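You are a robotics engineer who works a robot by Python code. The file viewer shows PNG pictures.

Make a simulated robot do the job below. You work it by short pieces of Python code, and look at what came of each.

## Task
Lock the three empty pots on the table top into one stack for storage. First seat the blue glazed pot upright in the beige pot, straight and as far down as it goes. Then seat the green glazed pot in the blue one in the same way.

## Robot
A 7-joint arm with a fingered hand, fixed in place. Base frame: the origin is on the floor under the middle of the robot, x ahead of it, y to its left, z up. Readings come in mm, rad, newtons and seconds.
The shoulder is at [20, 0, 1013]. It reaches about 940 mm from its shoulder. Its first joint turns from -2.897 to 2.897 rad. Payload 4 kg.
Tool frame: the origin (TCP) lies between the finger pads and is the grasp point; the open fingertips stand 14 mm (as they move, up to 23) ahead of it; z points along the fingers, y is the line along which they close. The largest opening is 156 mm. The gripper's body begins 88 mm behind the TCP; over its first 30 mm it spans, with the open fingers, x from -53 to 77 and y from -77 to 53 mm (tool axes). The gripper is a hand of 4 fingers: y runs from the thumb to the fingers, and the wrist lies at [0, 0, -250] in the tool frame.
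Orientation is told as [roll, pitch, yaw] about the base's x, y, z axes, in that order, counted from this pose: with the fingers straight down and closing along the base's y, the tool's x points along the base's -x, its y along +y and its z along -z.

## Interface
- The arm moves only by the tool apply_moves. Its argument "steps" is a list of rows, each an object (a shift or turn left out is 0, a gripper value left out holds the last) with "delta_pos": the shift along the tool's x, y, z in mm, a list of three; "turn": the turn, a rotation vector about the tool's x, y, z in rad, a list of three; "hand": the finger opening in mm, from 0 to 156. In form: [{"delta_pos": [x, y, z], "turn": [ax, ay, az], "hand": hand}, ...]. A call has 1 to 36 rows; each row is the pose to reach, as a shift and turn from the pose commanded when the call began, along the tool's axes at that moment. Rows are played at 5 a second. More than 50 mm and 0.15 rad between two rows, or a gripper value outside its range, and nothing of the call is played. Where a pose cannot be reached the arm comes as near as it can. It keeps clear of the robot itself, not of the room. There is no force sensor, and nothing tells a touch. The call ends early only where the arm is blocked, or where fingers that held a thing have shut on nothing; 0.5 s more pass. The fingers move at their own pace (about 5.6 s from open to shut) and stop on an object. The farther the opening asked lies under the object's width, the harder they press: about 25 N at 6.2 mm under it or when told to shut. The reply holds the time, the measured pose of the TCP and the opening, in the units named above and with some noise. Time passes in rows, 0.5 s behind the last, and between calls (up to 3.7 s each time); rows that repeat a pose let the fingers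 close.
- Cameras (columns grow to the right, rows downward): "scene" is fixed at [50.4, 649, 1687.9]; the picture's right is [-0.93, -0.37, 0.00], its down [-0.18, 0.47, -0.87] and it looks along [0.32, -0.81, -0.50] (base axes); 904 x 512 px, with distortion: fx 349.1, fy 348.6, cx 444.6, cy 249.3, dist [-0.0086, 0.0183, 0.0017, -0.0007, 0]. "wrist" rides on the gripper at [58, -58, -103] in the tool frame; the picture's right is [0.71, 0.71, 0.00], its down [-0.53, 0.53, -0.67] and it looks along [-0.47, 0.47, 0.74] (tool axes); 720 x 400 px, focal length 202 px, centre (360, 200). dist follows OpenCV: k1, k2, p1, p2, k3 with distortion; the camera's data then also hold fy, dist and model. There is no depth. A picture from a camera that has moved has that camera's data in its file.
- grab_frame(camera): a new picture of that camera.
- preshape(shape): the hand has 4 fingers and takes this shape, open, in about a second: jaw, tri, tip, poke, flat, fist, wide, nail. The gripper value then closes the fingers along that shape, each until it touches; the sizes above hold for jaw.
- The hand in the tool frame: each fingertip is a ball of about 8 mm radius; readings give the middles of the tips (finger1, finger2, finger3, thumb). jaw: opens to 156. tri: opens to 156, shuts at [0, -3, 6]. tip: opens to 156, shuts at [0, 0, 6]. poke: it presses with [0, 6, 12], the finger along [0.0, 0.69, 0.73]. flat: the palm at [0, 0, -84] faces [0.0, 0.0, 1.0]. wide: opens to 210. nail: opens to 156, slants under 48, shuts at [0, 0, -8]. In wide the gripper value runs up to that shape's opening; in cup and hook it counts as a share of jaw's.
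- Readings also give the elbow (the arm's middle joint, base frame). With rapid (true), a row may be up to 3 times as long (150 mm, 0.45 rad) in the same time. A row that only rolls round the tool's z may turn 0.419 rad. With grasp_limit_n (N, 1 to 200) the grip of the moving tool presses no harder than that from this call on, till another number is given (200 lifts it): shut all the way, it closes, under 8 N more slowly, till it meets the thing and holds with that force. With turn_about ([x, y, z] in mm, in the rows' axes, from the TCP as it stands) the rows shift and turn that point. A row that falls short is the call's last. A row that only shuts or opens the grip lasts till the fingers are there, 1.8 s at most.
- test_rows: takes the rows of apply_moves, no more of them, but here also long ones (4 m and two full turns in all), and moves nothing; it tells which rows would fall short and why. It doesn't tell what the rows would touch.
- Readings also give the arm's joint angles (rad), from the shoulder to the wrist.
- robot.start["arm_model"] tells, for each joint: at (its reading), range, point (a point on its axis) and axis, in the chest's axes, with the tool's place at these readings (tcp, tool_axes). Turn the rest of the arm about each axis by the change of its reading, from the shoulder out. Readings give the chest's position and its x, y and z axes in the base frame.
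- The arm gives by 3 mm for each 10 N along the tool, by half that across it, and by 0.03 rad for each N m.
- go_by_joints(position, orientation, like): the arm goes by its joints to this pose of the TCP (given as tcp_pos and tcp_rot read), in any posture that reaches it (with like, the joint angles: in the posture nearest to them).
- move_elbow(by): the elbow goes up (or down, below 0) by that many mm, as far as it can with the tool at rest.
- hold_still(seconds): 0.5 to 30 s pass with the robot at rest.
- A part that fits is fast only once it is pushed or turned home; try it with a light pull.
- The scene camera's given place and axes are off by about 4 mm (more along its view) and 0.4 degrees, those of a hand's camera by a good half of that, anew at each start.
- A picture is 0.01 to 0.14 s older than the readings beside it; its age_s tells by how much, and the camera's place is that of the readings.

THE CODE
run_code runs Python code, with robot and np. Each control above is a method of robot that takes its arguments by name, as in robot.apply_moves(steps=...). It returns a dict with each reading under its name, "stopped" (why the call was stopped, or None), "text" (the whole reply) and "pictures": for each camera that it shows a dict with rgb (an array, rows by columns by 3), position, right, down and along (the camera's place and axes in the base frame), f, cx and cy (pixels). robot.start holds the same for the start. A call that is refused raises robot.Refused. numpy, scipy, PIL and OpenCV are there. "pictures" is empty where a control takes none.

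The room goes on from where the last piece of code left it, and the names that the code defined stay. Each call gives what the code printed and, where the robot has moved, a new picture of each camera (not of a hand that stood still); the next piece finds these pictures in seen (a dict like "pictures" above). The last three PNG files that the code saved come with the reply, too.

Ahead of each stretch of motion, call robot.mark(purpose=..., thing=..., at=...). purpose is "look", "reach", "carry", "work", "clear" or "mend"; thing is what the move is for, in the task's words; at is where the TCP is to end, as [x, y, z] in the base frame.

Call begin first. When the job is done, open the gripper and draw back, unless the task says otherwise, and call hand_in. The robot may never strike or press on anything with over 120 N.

Request:
begin()

```text
The code runs in /workdir/runs/start0.
time_s: 0.0
tcp_pos: [314.9, -115.5, 1196.5]
tcp_rot: [0.0, 0.001, 0.001]
grip_width: 156.0
shape: jaw
fingertips: [[86.1, -0.2, 6.0], [0.5, 86.6, 5.6], [-86.1, -0.7, 6.2], [0.7, -85.4, 6.1]]
joint angles: [-0.806, -0.391, -0.813, 1.592, 2.854, -1.815, 1.531]
elbow: [-29.4, -91.5, 1322.9]
chest position: [-0.3, 1.2, 1014.1]
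chest axes: [[1.0, 0.0, 0.0], [0.0, 1.0, 0.0], [0.0, 0.0, 1.0]]
at 0 s; pictures: scene, wrist
```

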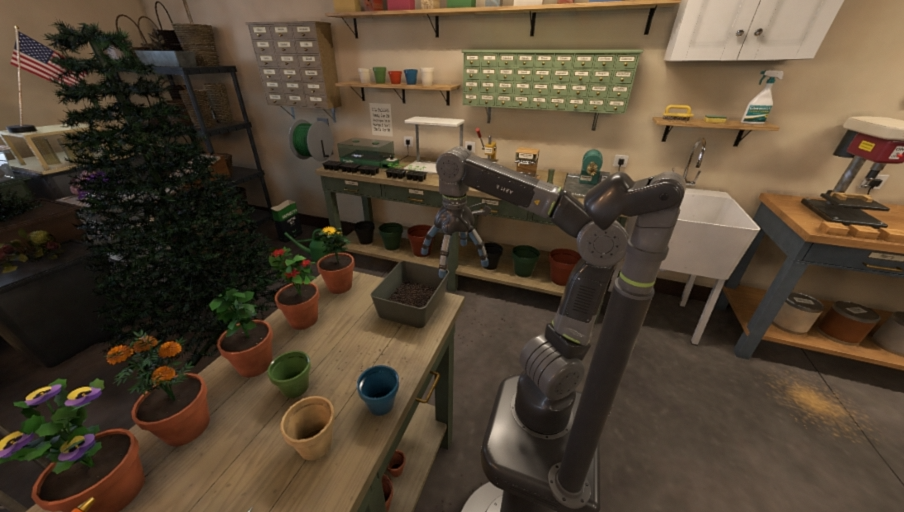

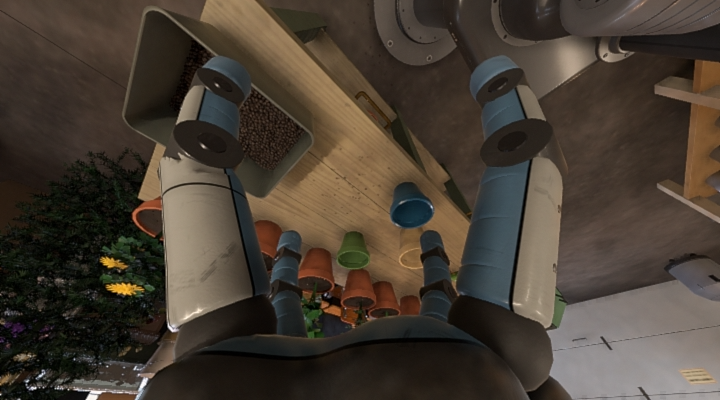

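```python
from PIL import Image
import cv2, json
st=robot.start
print(st.keys())
for k,v in st.items():
    if k not in('pictures',): print(k, v)
for c,p in st['pictures'].items():
    print(c,{k:(v if k!='rgb' else v.shape) for k,v in p.items()})
def crop(p,box,s,name):
    im=Image.fromarray(np.asarray(p['rgb']).astype(np.uint8)).crop(box)
    im=im.resize((int(im.width*s),int(im.height*s)),Image.BICUBIC); im.save(name)
crop(st['pictures']['scene'],(250,330,420,480),6,'a.png')
crop(st['pictures']['wrist'],(320,170,460,290),7,'b.png')
```

```text
dict_keys(['stopped', 'text', 'time_s', 'tcp_pos', 'tcp_rot', 'grip_width', 'shape', 'fingertips', 'joint angles', 'elbow', 'chest position', 'chest axes', 'pictures', 'arm_model'])
stopped None
text time_s: 0.0
tcp_pos: [314.9, -115.5, 1196.5]
tcp_rot: [0.0, 0.001, 0.001]
grip_width: 156.0
shape: jaw
fingertips: [[86.1, -0.2, 6.0], [0.5, 86.6, 5.6], [-86.1, -0.7, 6.2], [0.7, -85.4, 6.1]]
joint angles: [-0.806, -0.391, -0.813, 1.592, 2.854, -1.815, 1.531]
elbow: [-29.4, -91.5, 1322.9]
chest position: [-0.3, 1.2, 1014.1]
chest axes: [[1.0, 0.0, 0.0], [0.0, 1.0, 0.0], [0.0, 0.0, 1.0]]
time_s 0.0
tcp_pos [314.9, -115.5, 1196.5]
tcp_rot [0.0, 0.001, 0.001]
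grip_width 156.0
shape jaw
fingertips [[86.1, -0.2, 6.0], [0.5, 86.6, 5.6], [-86.1, -0.7, 6.2], [0.7, -85.4, 6.1]]
joint angles [-0.806, -0.391, -0.813, 1.592, 2.854, -1.815, 1.531]
elbow [-29.4, -91.5, 1322.9]
chest position [-0.3, 1.2, 1014.1]
chest axes [[1.0, 0.0, 0.0], [0.0, 1.0, 0.0], [0.0, 0.0, 1.0]]
arm_model {'at': [-0.80634, -0.39008, -0.81385, 1.59139, 2.85274, -1.81532, 1.53048], 'range': [[-2.86234, 2.86234], [-1.46608, 2.05949], [-2.56563, 2.56563], [0.03491, 2.56563], [-2.86234, 2.86234], [-2.00713, 0.95993], [-3.00197, 3.00197]], 'point': [[20.0, 0.0, -164.7], [20.0, 0.0, 0.0], [-5.7, -26.8, 90.4], [-29.8, -91.1, 310.9], [74.2, -105.9, 373.8], [314.3, -115.6, 433.8], [314.3, -115.6, 363.8]], 'axis': [[0.0, 0.0, -1.0], [-0.7217, 0.6922, 0.0], [-0.2632, -0.2745, 0.9249], [-0.0303, 0.9606, 0.2764], [0.9695, -0.0391, 0.2421], [-0.0403, -0.9992, -0.0001], [0.0, 0.0001, -1.0]], 'slides': [False, False, False, False, False, False, False], 'tcp': [314.3, -115.5, 183.5], 'tool_axes': [[-1.0, 0.0, 0.0], [0.0, 1.0, 0.0001], [0.0, 0.0001, -1.0]]}
scene {'position': array([  50.4,  649. , 1687.9]), 'right': array([-0.9309, -0.3653,  0.    ]), 'down': array([-0.1831,  0.4666, -0.8653]), 'along': array([ 0.3161, -0.8055, -0.5012]), 'f': 349.1, 'cx': 444.6, 'cy': 249.3, 'fy': 348.6, 'dist': array([-0.0086,  0.0183,  0.0017, -0.0007,  0.    ]), 'model': 'radial', 'age_s': 0.03, 'rgb': (512, 904, 3)}
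wrist {'position': array([ 255.7, -173.3, 1299.1]), 'right': array([-7.062e-01,  7.080e-01,  4.000e-04]), 'down': array([0.5275, 0.5258, 0.6673]), 'along': array([ 0.4722,  0.4714, -0.7448]), 'f': 201.8, 'cx': 360.0, 'cy': 200.0, 'age_s': 0.023, 'rgb': (400, 720, 3)}
at 0 s; pictures: a.png, b.png
```

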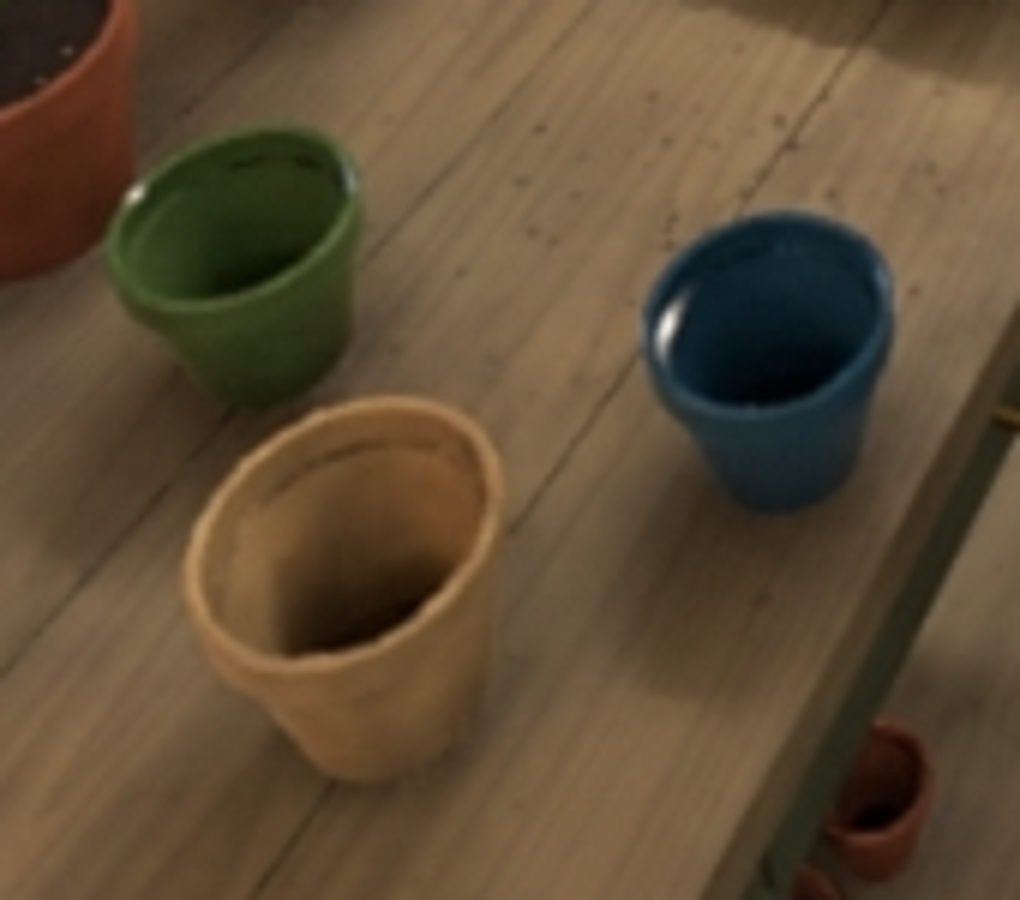

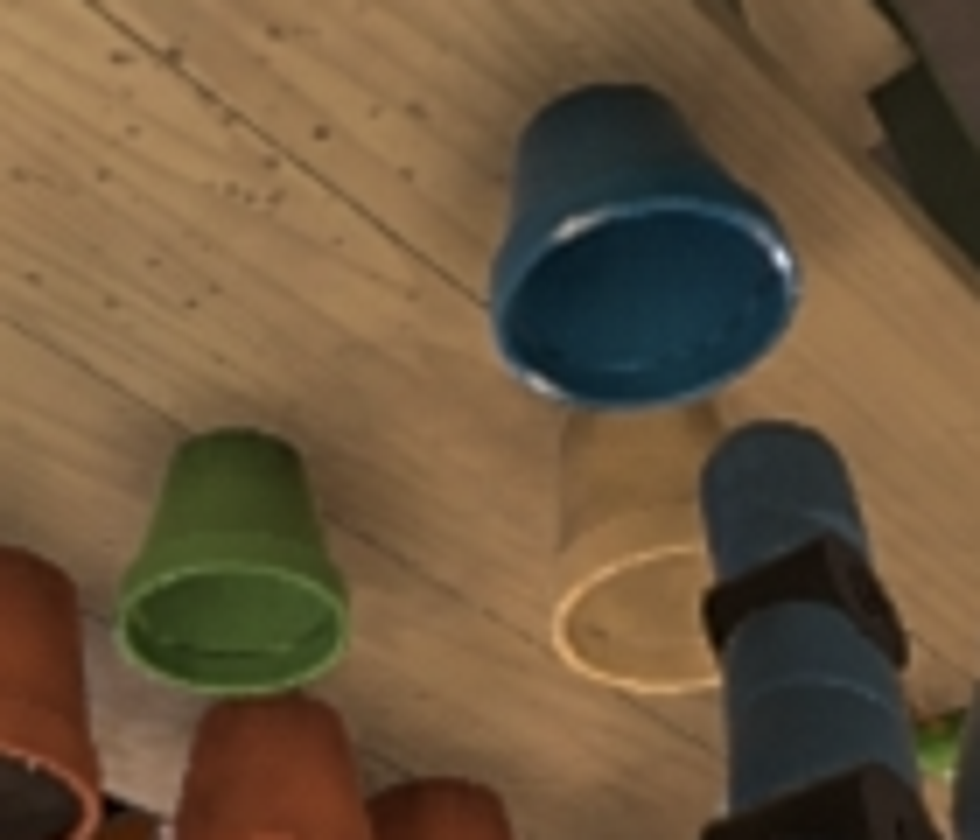

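```python
from scipy.optimize import least_squares
from scipy.spatial.transform import Rotation as Rot
def proj(p,P):
    P=np.atleast_2d(P)-p['position']
    x=P@p['right'];y=P@p['down'];z=P@p['along']
    x=x/z;y=y/z
    if 'dist' in p and p['dist'] is not None:
        k1,k2,p1,p2,k3=p['dist'];r2=x*x+y*y;rad=1+k1*r2+k2*r2*r2+k3*r2**3
        x,y=x*rad+2*p1*x*y+p2*(r2+2*x*x),y*rad+p1*(r2+2*y*y)+2*p2*x*y
    return np.c_[p['f']*x+p['cx'],p.get('fy',p['f'])*y+p['cy']]
def ray(p,uv):
    uv=np.atleast_2d(np.array(uv,float))
    K=np.array([[p['f'],0,p['cx']],[0,p.get('fy',p['f']),p['cy']],[0,0,1]])
    n=cv2.undistortPoints(uv[:,None,:],K,np.array(p.get('dist',np.zeros(5)),float))[:,0]
    d=n[:,:1]*p['right']+n[:,1:]*p['down']+p['along']
    return d/np.linalg.norm(d,axis=1,keepdims=True)
def onz(p,uv,z):
    d=ray(p,uv);return p['position']+d*((z-p['position'][2])/d[:,2])[:,None]
def tri(obs):
    A=np.zeros((3,3));b=np.zeros(3)
    for p,uv in obs:
        d=ray(p,uv)[0];M=np.eye(3)-np.outer(d,d);A+=M;b+=M@p['position']
    X=np.linalg.solve(A,b);return X,[proj(p,X)[0]-uv for p,uv in obs]
def avg(cam,n=6):
    ps=[robot.grab_frame(camera=cam)['pictures'][cam] for _ in range(n)]
    p=dict(ps[0]);p['rgb']=np.mean([q['rgb'] for q in ps],0)
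    for k in('position','right','down','along'):p[k]=np.mean([q[k] for q in ps],0)
    return p
S0=avg('scene');W0=avg('wrist')
print(W0['position'],W0['along'])
crop(S0,(250,330,420,480),6,'a.png')
crop(W0,(320,170,460,290),7,'b.png')
crop(S0,(180,220,520,512),3,'c.png')
```

```text
[ 255.7 -173.3 1299.1] [ 0.4722  0.4714 -0.7448]
at 0 s; pictures: a.png, b.png, c.png
```

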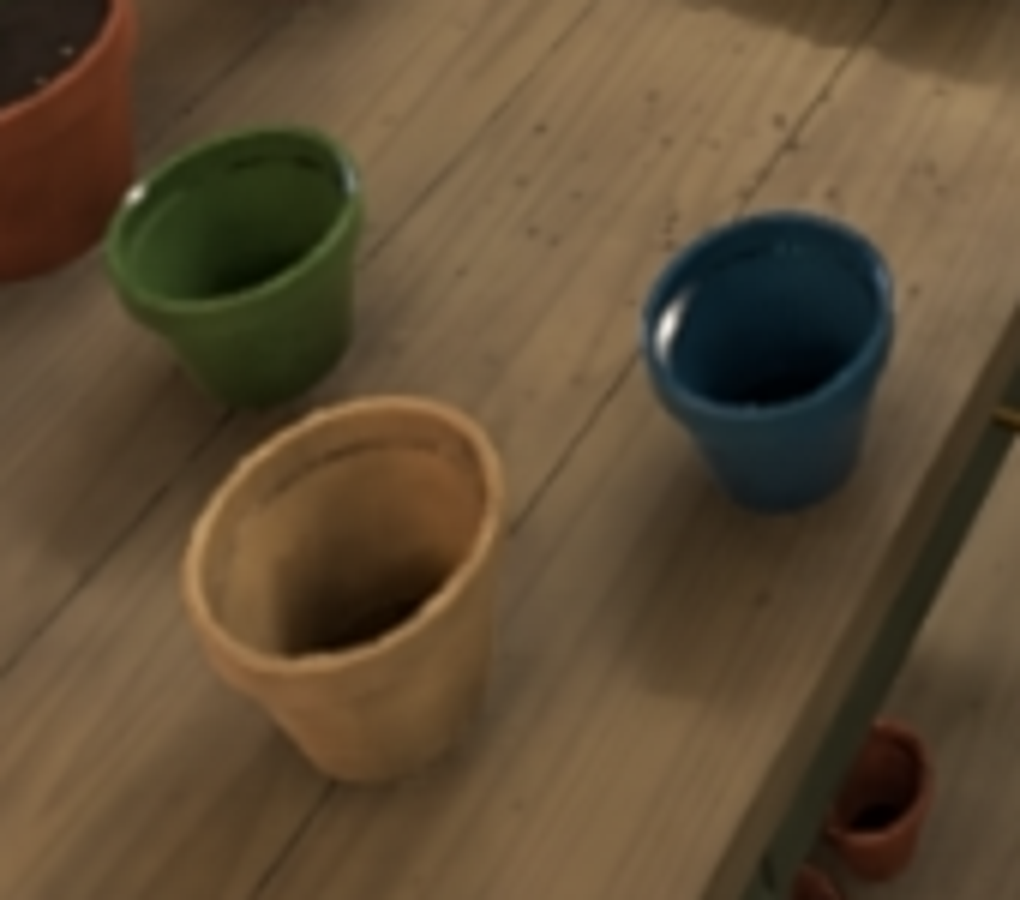

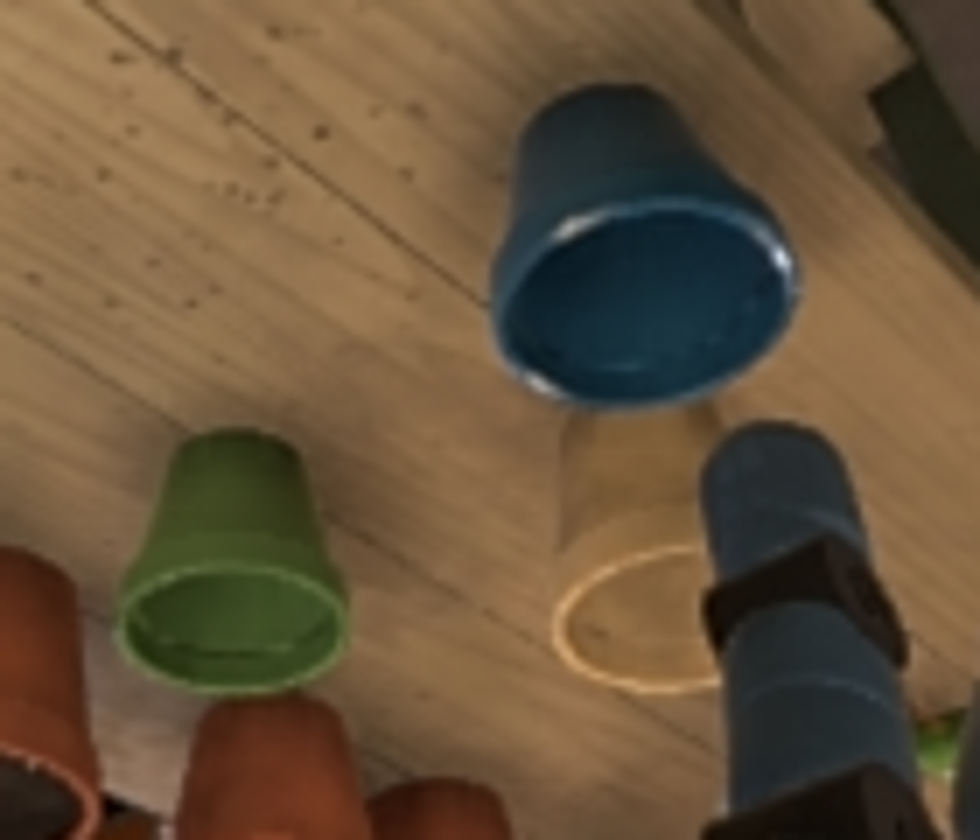

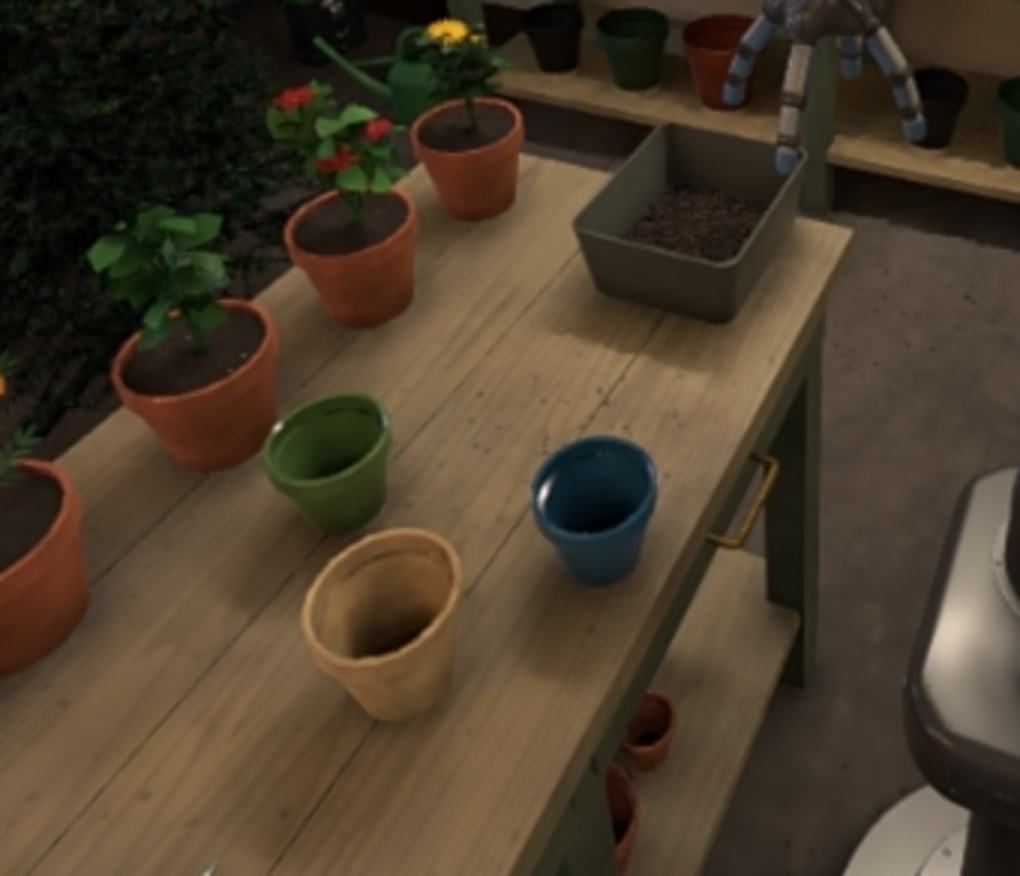

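```python
def cp(pts,box,s): return np.array(pts,float)/s+np.array(box[:2])-0.5
sb=(250,330);wb=(320,170)
rimS={'blue':[(650,325),(668,280),(720,235),(790,215),(850,236),(886,290),(868,350),(820,395),(760,412),(700,403),(660,368)],
'green':[(112,255),(135,198),(200,152),(280,130),(335,148),(353,190),(335,240),(280,283),(200,306),(140,298)],
'beige':[(193,575),(215,510),(280,440),(380,402),(450,415),(495,480),(475,560),(420,620),(350,657),(290,666),(220,640)]}
rimW={'blue':[(497,315),(520,262),(580,220),(660,203),(740,220),(793,280),(765,345),(700,390),(625,405),(540,385)],
'green':[(122,625),(160,582),(235,566),(310,585),(345,630),(310,673),(235,690),(160,675)],
'beige':[(557,628),(585,582),(640,557),(695,549),(585,668),(660,690),(715,685)]}
baseS={'blue':[(740,500),(780,513),(825,500),(852,470)],'green':[(225,398),(260,406),(310,388),(345,352)],'beige':[(330,775),(370,783),(420,768),(465,725)]}
baseW={'blue':[(530,120),(570,92),(615,83),(655,92)],'green':[(185,443),(235,428),(280,440)]}
th=np.linspace(0,2*np.pi,721)
def circ(c,r): return np.c_[c[0]+r*np.cos(th),c[1]+r*np.sin(th),np.full_like(th,c[2])]
def cres(p,uv,c,r):
    q=proj(p,circ(c,r)); cen=q.mean(0)
    d=np.linalg.norm(uv[:,None]-q[None,:-1],axis=2);i=d.argmin(1)
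    t=q[i+1]-q[i];t/=np.linalg.norm(t,axis=1,keepdims=True)
    v=uv-q[i]
    return v[:,0]*t[:,1]-v[:,1]*t[:,0]
pots={}
for k in rimS:
    a=cp(rimS[k],sb,6);b=cp(rimW[k],wb,7)
    X,_=tri([(S0,a.mean(0)),(W0,b.mean(0))])
    r=least_squares(lambda v:np.r_[cres(S0,a,v[:3],v[3]),cres(W0,b,v[:3],v[3])],np.r_[X,50])
    print(k,r.x.round(1),np.abs(r.fun).mean().round(2),r.fun.round(1));pots[k]=r.x
    if k in baseW:
        a=cp(baseS[k],sb,6);b=cp(baseW[k],wb,7);c=r.x
        r=least_squares(lambda v:np.r_[cres(S0,a,[c[0],c[1],v[0]],v[1]),cres(W0,b,[c[0],c[1],v[0]],v[1])],[c[2]-90,33])
        print('  base',r.x.round(1),r.fun.round(1))
# dirt specks
for a,b in [((779,121),(175,53)),((540,128),(33,277)),((462,271),(215,358))]:
    print(tri([(S0,cp([a],sb,6)[0]),(W0,cp([b],wb,7)[0])]))
def Rtool(rpy): return Rot.from_euler('xyz',rpy).as_matrix()@np.diag([-1,1,-1.])
tips=np.array(st['tcp_pos'])+np.array(st['fingertips'])@Rtool(st['tcp_rot']).T
print(tips,(proj(S0,tips)+.5-[180,220])*3, proj(W0,tips))
```

```text
blue [419.2 159.  962.   49.4] 0.94 [-1.1 -0.9 -0.7 -0.8  0.6  1.5  1.9  1.2  0.8  0.1 -0.6  1.2  0.  -0.7
 -1.1 -1.4 -2.1 -0.4  0.3  0.9  1.7]
  base [873.2  31.4] [-0.   0.4  0.8  1.3  0.3 -0.3 -1.  -1.7]
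green [666.2 200.1 960.1  49.2] 0.68 [-0.6 -0.8 -0.3 -0.7 -0.1  0.7  0.5  0.8  1.   0.1  1.1 -0.2 -1.  -1.3
 -1.2  0.2  0.7  1. ]
  base [867.4  27.4] [-0.1  0.9  1.  -0.  -0.4 -0.7 -1.2]
beige [509.8 309.  976.1  52.3] 0.44 [-0.6 -0.3 -0.5 -0.6 -0.2  0.1  0.2  0.3  0.2  0.  -0.2  1.4 -0.1 -0.5
 -0.7  1.7  0.3 -0.2]
(array([504.01978136,   9.10410856, 886.3186071 ]), [array([3.15399219, 2.29614255]), array([-2.82998185,  3.74274587])])
(array([630.6632561 ,  47.06699106, 874.9231615 ]), [array([1.07055143, 1.13720037]), array([-1.0498615 ,  1.27742022])])
(array([611.51660994, 135.54475442, 875.21026935]), [array([0.88707913, 0.8918015 ]), array([-0.72730735,  0.91289007])])
[[ 228.7942861  -115.78610584 1190.58610299]
 [ 314.30780052  -28.9005489  1190.9005028 ]
 [ 400.9944139  -116.11390591 1190.21390311]
 [ 314.27930069 -200.9006634  1190.40070305]] [[924.01912039 135.73146631]
 [797.63915233 167.30272566]
 [745.02680791  99.5269873 ]
 [862.01686127  74.6138712 ]] [[486.46309533  80.55958502]
 [429.58476574 239.64246606]
 [288.99265203 238.89648181]
 [231.34734935  81.49241996]]
at 0 s; pictures: none, as the robot has not moved
```

```python
from PIL import ImageDraw
def over(p,box,s,name,pts=(),curves=(),gamma=1.0):
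    a=(np.clip(np.asarray(p['rgb'],float)/255,0,1)**gamma*255).astype(np.uint8)
    im=Image.fromarray(a).crop(box)
    im=im.resize((int(im.width*s),int(im.height*s)),Image.BICUBIC);d=ImageDraw.Draw(im)
    for q in pts:
        x,y=(np.array(q)+.5-box[:2])*s;d.ellipse([x-2,y-2,x+2,y+2],fill=(255,0,0))
    for c in curves:
        for q in c[::8]:
            x,y=(np.array(q)+.5-box[:2])*s;d.ellipse([x-1,y-1,x+1,y+1],fill=(255,0,255))
    im.save(name)
over(S0,(410,190,500,290),10,'a.png',proj(S0,tips),gamma=.7)
over(W0,(250,210,470,340),5,'b.png',proj(W0,tips),gamma=.7)
over(W0,(100,0,500,260),3,'c.png',gamma=.8)
```

```text
at 0 s; pictures: a.png, b.png, c.png
```

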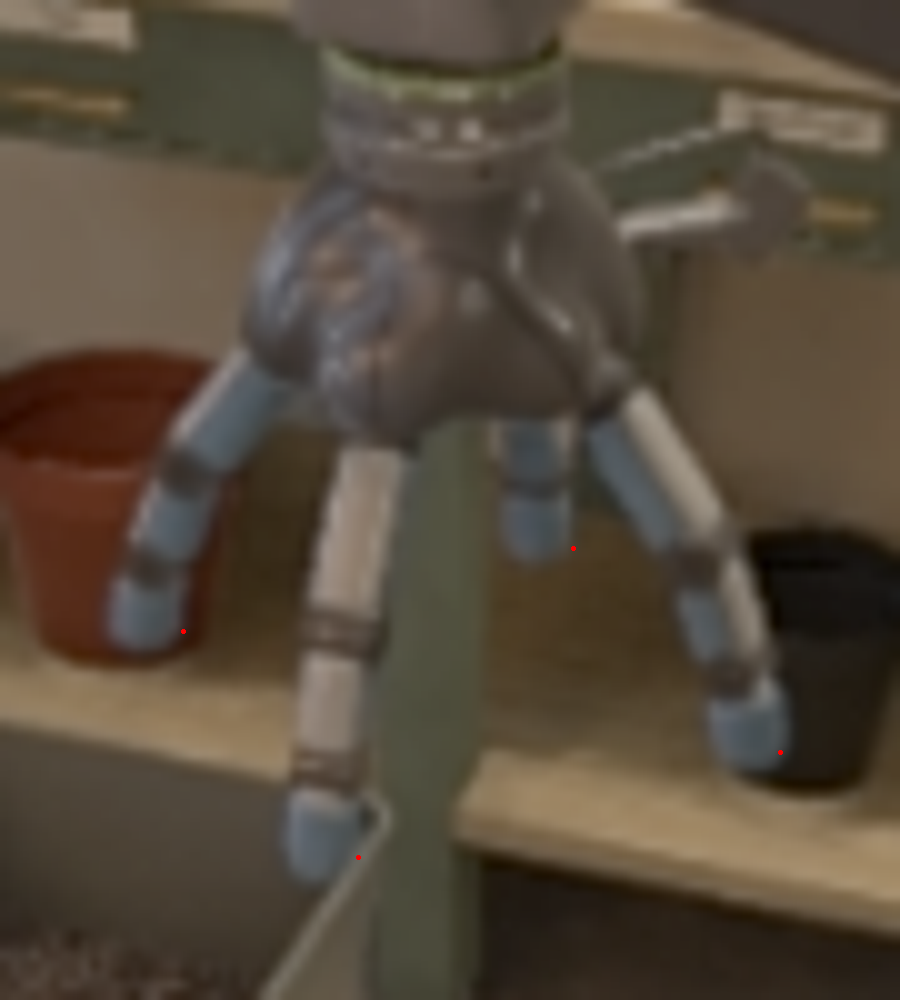

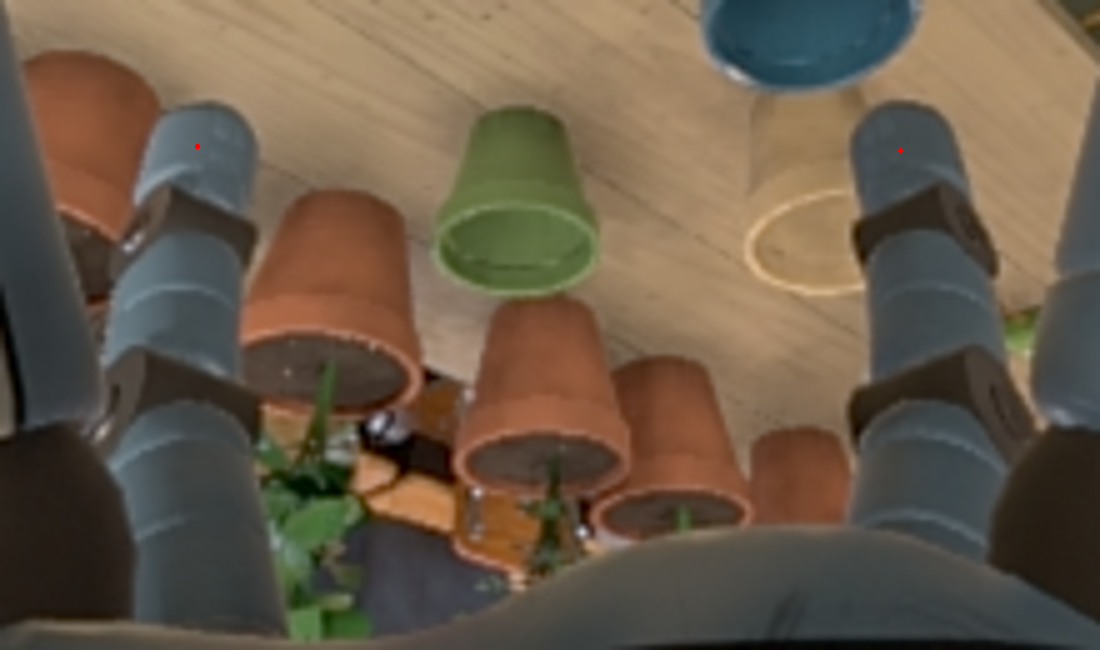

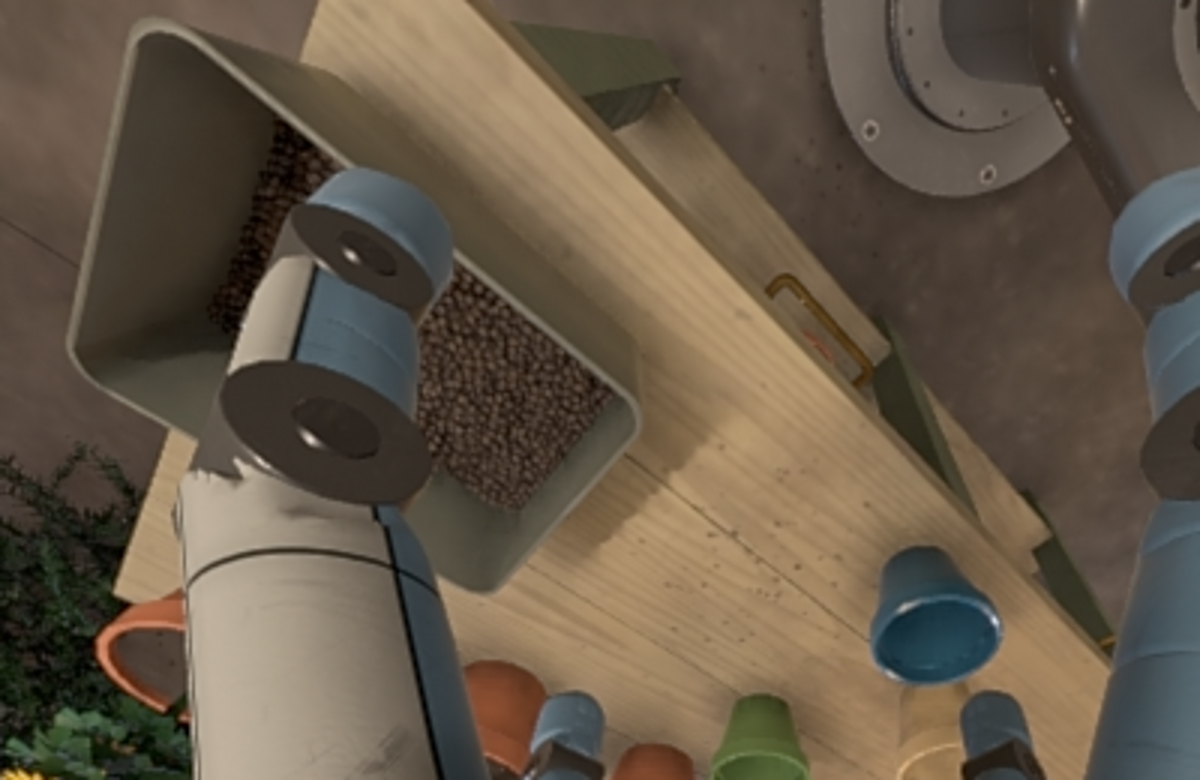

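```python
def adj(p,e):
    q=dict(p);A=np.c_[p['right'],p['down'],p['along']]
    q['position']=p['position']+A@e[:3]
    A=A@Rot.from_rotvec(np.radians(e[3:6])).as_matrix()
    q['right'],q['down'],q['along']=A.T;return q
tipS=cp([(748,740),(322,853),(146,620),(538,533)],(410,190),10)
tipW=cp([(905,150),(203,148)],(250,210),5)
names=['blue','green','beige']
def F(v):
    S=adj(S0,v[:6]);W=adj(W0,v[6:12]);zt=v[12]
    r=[v[:6]/[3,3,5,.3,.3,.3],v[6:12]/[2,2,3,.2,.2,.2],(proj(S,tips)-tipS).ravel()/.5,(proj(W,tips[1:3])-tipW).ravel()/1.2]
    for i,k in enumerate(names):
        x,y,z,R,Rb=v[13+5*i:18+5*i]
        r+=[cres(S,cp(rimS[k],sb,6),[x,y,z],R)/.4,cres(W,cp(rimW[k],wb,7),[x,y,z],R)/.4,cres(S,cp(baseS[k],sb,6),[x,y,zt],Rb)/.5]
        if k in baseW:r+=[cres(W,cp(baseW[k],wb,7),[x,y,zt],Rb)/.5]
    return np.concatenate(r)
v0=np.r_[np.zeros(12),870,np.concatenate([np.r_[pots[k],30] for k in names])]
sol=least_squares(F,v0,diff_step=None);v=sol.x
sd=np.sqrt(np.diag(np.linalg.inv(sol.jac.T@sol.jac)))
np.set_printoptions(suppress=True,precision=2,linewidth=150)
print(v[:13],sd[:13]);print(v[13:].reshape(3,5));print(sd[13:].reshape(3,5));print(np.sqrt((sol.fun**2).mean()))
S=adj(S0,v[:6]);W=adj(W0,v[6:12])
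cs=[]
for i in range(3):
    x,y,z,R,Rb=v[13+5*i:18+5*i];cs+=[circ([x,y,z],R),circ([x,y,v[12]],Rb),circ([x,y,z-18],R-1)]
over(S,(250,330,420,480),6,'a.png',curves=[proj(S,c) for c in cs],gamma=.7)
over(W,(320,170,460,290),7,'b.png',curves=[proj(W,c) for c in cs],gamma=.7)
for a,b in [((779,121),(175,53)),((540,128),(33,277)),((462,271),(215,358))]:
    print(tri([(S,cp([a],sb,6)[0]),(W,cp([b],wb,7)[0])]))
```

```text
[  2.51   0.31   2.22  -0.15   0.43   0.21  -0.53   0.13   0.19   0.08  -0.06  -0.06 873.98] [2.4  2.36 4.29 0.15 0.15 0.16 0.89 0.83 1.36 0.16 0.17 0.17 3.16]
[[414.59 156.73 961.92  48.84  31.54]
 [658.21 195.9  961.61  48.8   30.51]
 [503.05 305.81 976.96  52.35  34.94]]
[[1.24 1.47 1.72 0.33 1.39]
 [2.3  1.8  2.14 0.4  1.61]
 [1.73 2.07 1.96 0.37 1.28]]
0.5302636618477705
(array([498.52,   6.35, 887.3 ]), [array([1.96, 1.42]), array([-1.79,  2.32])])
(array([623.5 ,  43.63, 877.19]), [array([0.18, 0.19]), array([-0.19,  0.22])])
(array([605.44, 131.55, 876.73]), [array([-0.02, -0.02]), array([ 0.  , -0.02])])
at 0 s; pictures: a.png, b.png
```

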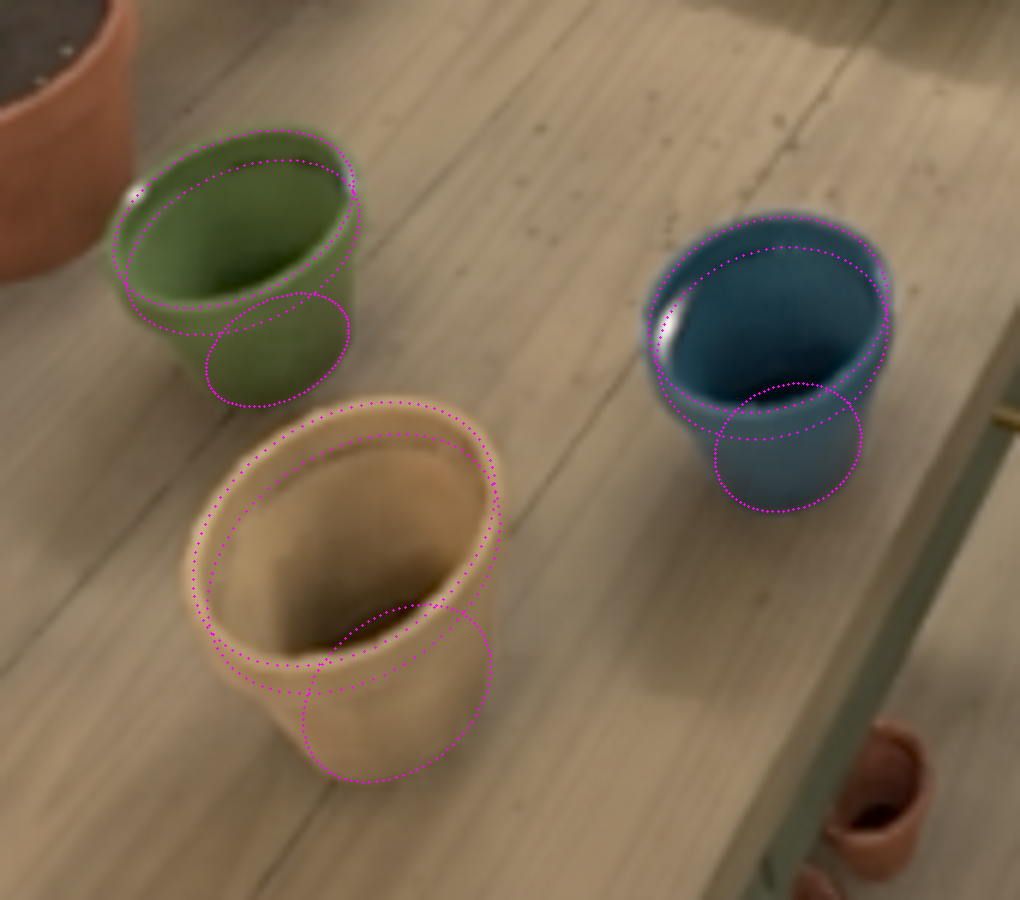

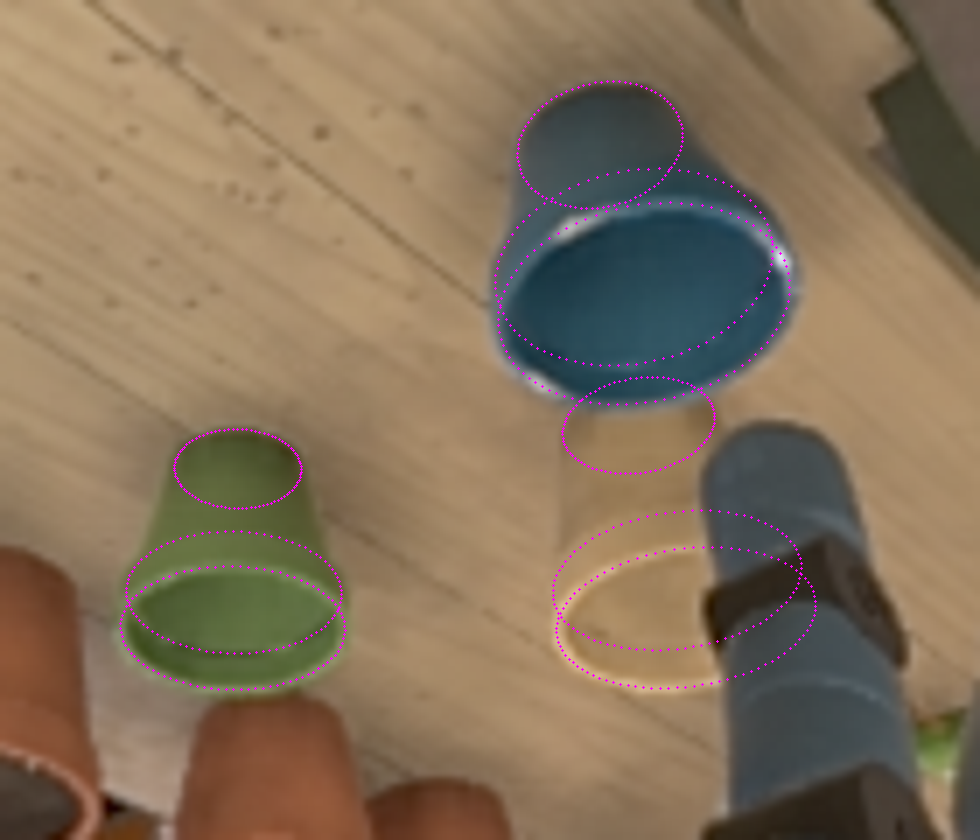

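```python
cmd=np.array([314.5,-115.5,1196.5]);Rc=Rtool([0,0,0]);hand=156.
log=[]
def rows_for(P,H=None):
    out=[]
    for i,p in enumerate(P):
        r={'delta_pos':[float(x) for x in Rc.T@(np.array(p)-cmd)]}
        if H is not None:r['hand']=float(H[i])
        out.append(r)
    return out
def show(r):
    print({k:r[k] for k in('stopped','time_s','tcp_pos','tcp_rot','grip_width','fingertips')},'cmd',cmd)
def play(P,H=None,**kw):
    global cmd,hand
    r=robot.apply_moves(steps=rows_for(P,H),**kw)
    cmd=np.array(P[-1],float)
    if H is not None:hand=H[-1]
    log.append(r);show(r)
    if r['stopped']:print(r['text'])
    return r
def bez(ctrl,step=35,nmin=3):
    from math import comb
    C=np.array(ctrl,float);n=len(C)-1;t=np.linspace(0,1,400)[:,None]
    B=sum(comb(n,i)*t**i*(1-t)**(n-i)*C[i] for i in range(n+1))
    return along(B,step,nmin)
def along(B,step=35,nmin=3):
    s=np.r_[0,np.cumsum(np.linalg.norm(np.diff(B,axis=0),axis=1))]
    N=max(nmin,int(np.ceil(s[-1]*1.5/step)));u=np.arange(1,N+1)/N;u=3*u*u-2*u**3
    return np.stack([np.interp(u*s[-1],s,B[:,j]) for j in range(3)],1)
goal=np.array([414.6,156.7,1020])
P=bez([cmd,[400,120,1190],[414.6,156.7,1110],goal],40)
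print(robot.test_rows(steps=rows_for(list(P)+[[414.6,156.7,955],[503,306,1100],[503,306,970],[658,196,1050],[658,196,955]]))['text'])
robot.mark(purpose='reach',thing='blue glazed pot',at=goal.tolist())
r=play(P,np.full(len(P),126.))
```

```text
would fall short: row 17, 18, 19, 20 (row 17: joint 1 at its end (1 is at the shoulder); short by 71.0 mm and 0.0 rad; another posture of the arm reaches the last pose)
fingertips at the last pose, as now bent (base frame): [[572.0, 196.0, 949.0], [658.0, 282.0, 949.0], [744.0, 196.0, 949.0], [658.0, 110.0, 949.0]]
{'stopped': None, 'time_s': 3.5, 'tcp_pos': [414.6, 156.5, 1022.4], 'tcp_rot': [0.0, 0.001, 0.001], 'grip_width': 124.1, 'fingertips': [[71.4, -0.3, 6.3], [0.4, 71.5, 6.3], [-71.4, 0.0, 5.5], [0.0, -71.2, 6.7]]} cmd [ 414.6  156.7 1020. ]
at 4 s; pictures: scene, wrist
```

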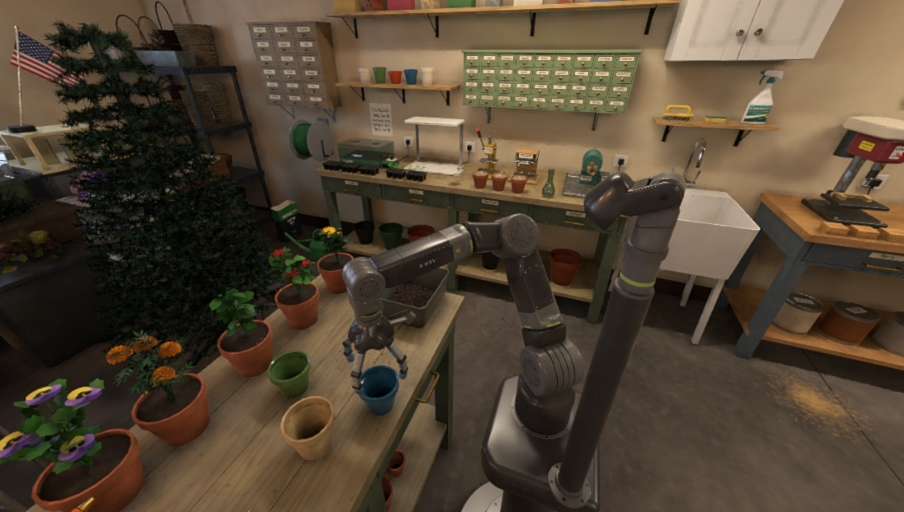

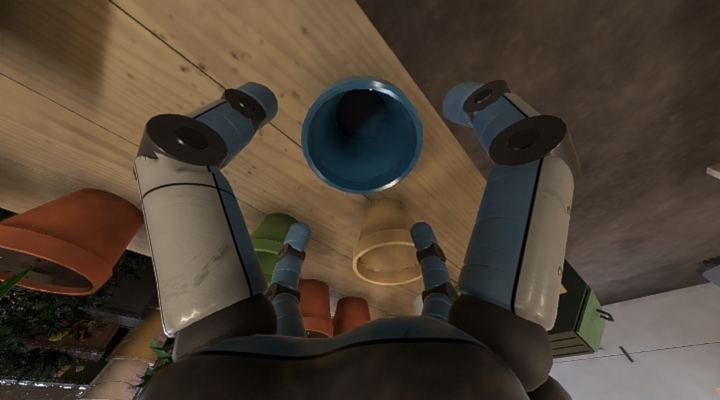

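```python
print(r['text'])
S1=avg('scene');W1=avg('wrist')
g=robot.grab_frame(camera='wrist');print(g['text'],W1['position'],seen['wrist']['position'],r['pictures'].get('wrist',{}).get('position'))
print(len(P))
for PP in ([[414.6,156.7,955]],[[414.6,156.7,955],[414.6,156.7,1085],[503,306,1085],[503,306,960]],[[658,196,1050],[658,196,955]]):
    print(robot.test_rows(steps=rows_for(PP))['text'])
over(W1,(290,65,435,205),7,'a.png',gamma=.6)
over(W1,(335,190,435,295),9,'b.png',gamma=.8)
over(S1,(325,300,425,420),8,'c.png',gamma=.7)
```

```text
time_s: 3.5
tcp_pos: [414.6, 156.5, 1022.4]
tcp_rot: [0.0, 0.001, 0.001]
grip_width: 124.1
shape: jaw
fingertips: [[71.4, -0.3, 6.3], [0.4, 71.5, 6.3], [-71.4, 0.0, 5.5], [0.0, -71.2, 6.7]]
joint angles: [-2.283, -0.583, -1.504, 1.763, 2.555, -1.447, 2.443]
elbow: [165.1, -112.3, 1288.4]
joints allow a turn about the tool's z of: [0.698, -5.76]
chest position: [-0.3, 1.2, 1014.1]
chest axes: [[1.0, 0.0, 0.0], [0.0, 1.0, 0.0], [0.0, 0.0, 1.0]]
taken [ 356.2   98.8 1124.6] [ 356.2   98.8 1124.6] None
15
every row is in reach
fingertips at the last pose, as now bent (base frame): [[343.0, 157.0, 949.0], [414.0, 228.0, 949.0], [485.0, 157.0, 949.0], [414.0, 86.0, 949.0]]
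would fall short: row 3, 4 (row 3: joint 1 at its end (1 is at the shoulder); short by 62.0 mm and 0.0 rad; another posture of the arm reaches the last pose)
fingertips at the last pose, as now bent (base frame): [[432.0, 306.0, 954.0], [503.0, 377.0, 954.0], [574.0, 306.0, 954.0], [503.0, 235.0, 954.0]]
would fall short: row 1, 2 (row 1: joint 1 at its end (1 is at the shoulder); short by 91.0 mm and 0.0 rad; another posture of the arm reaches the last pose)
fingertips at the last pose, as now bent (base frame): [[587.0, 196.0, 949.0], [658.0, 267.0, 949.0], [729.0, 196.0, 949.0], [658.0, 125.0, 949.0]]
at 4 s; pictures: scene, wrist, a.png, b.png, c.png
```

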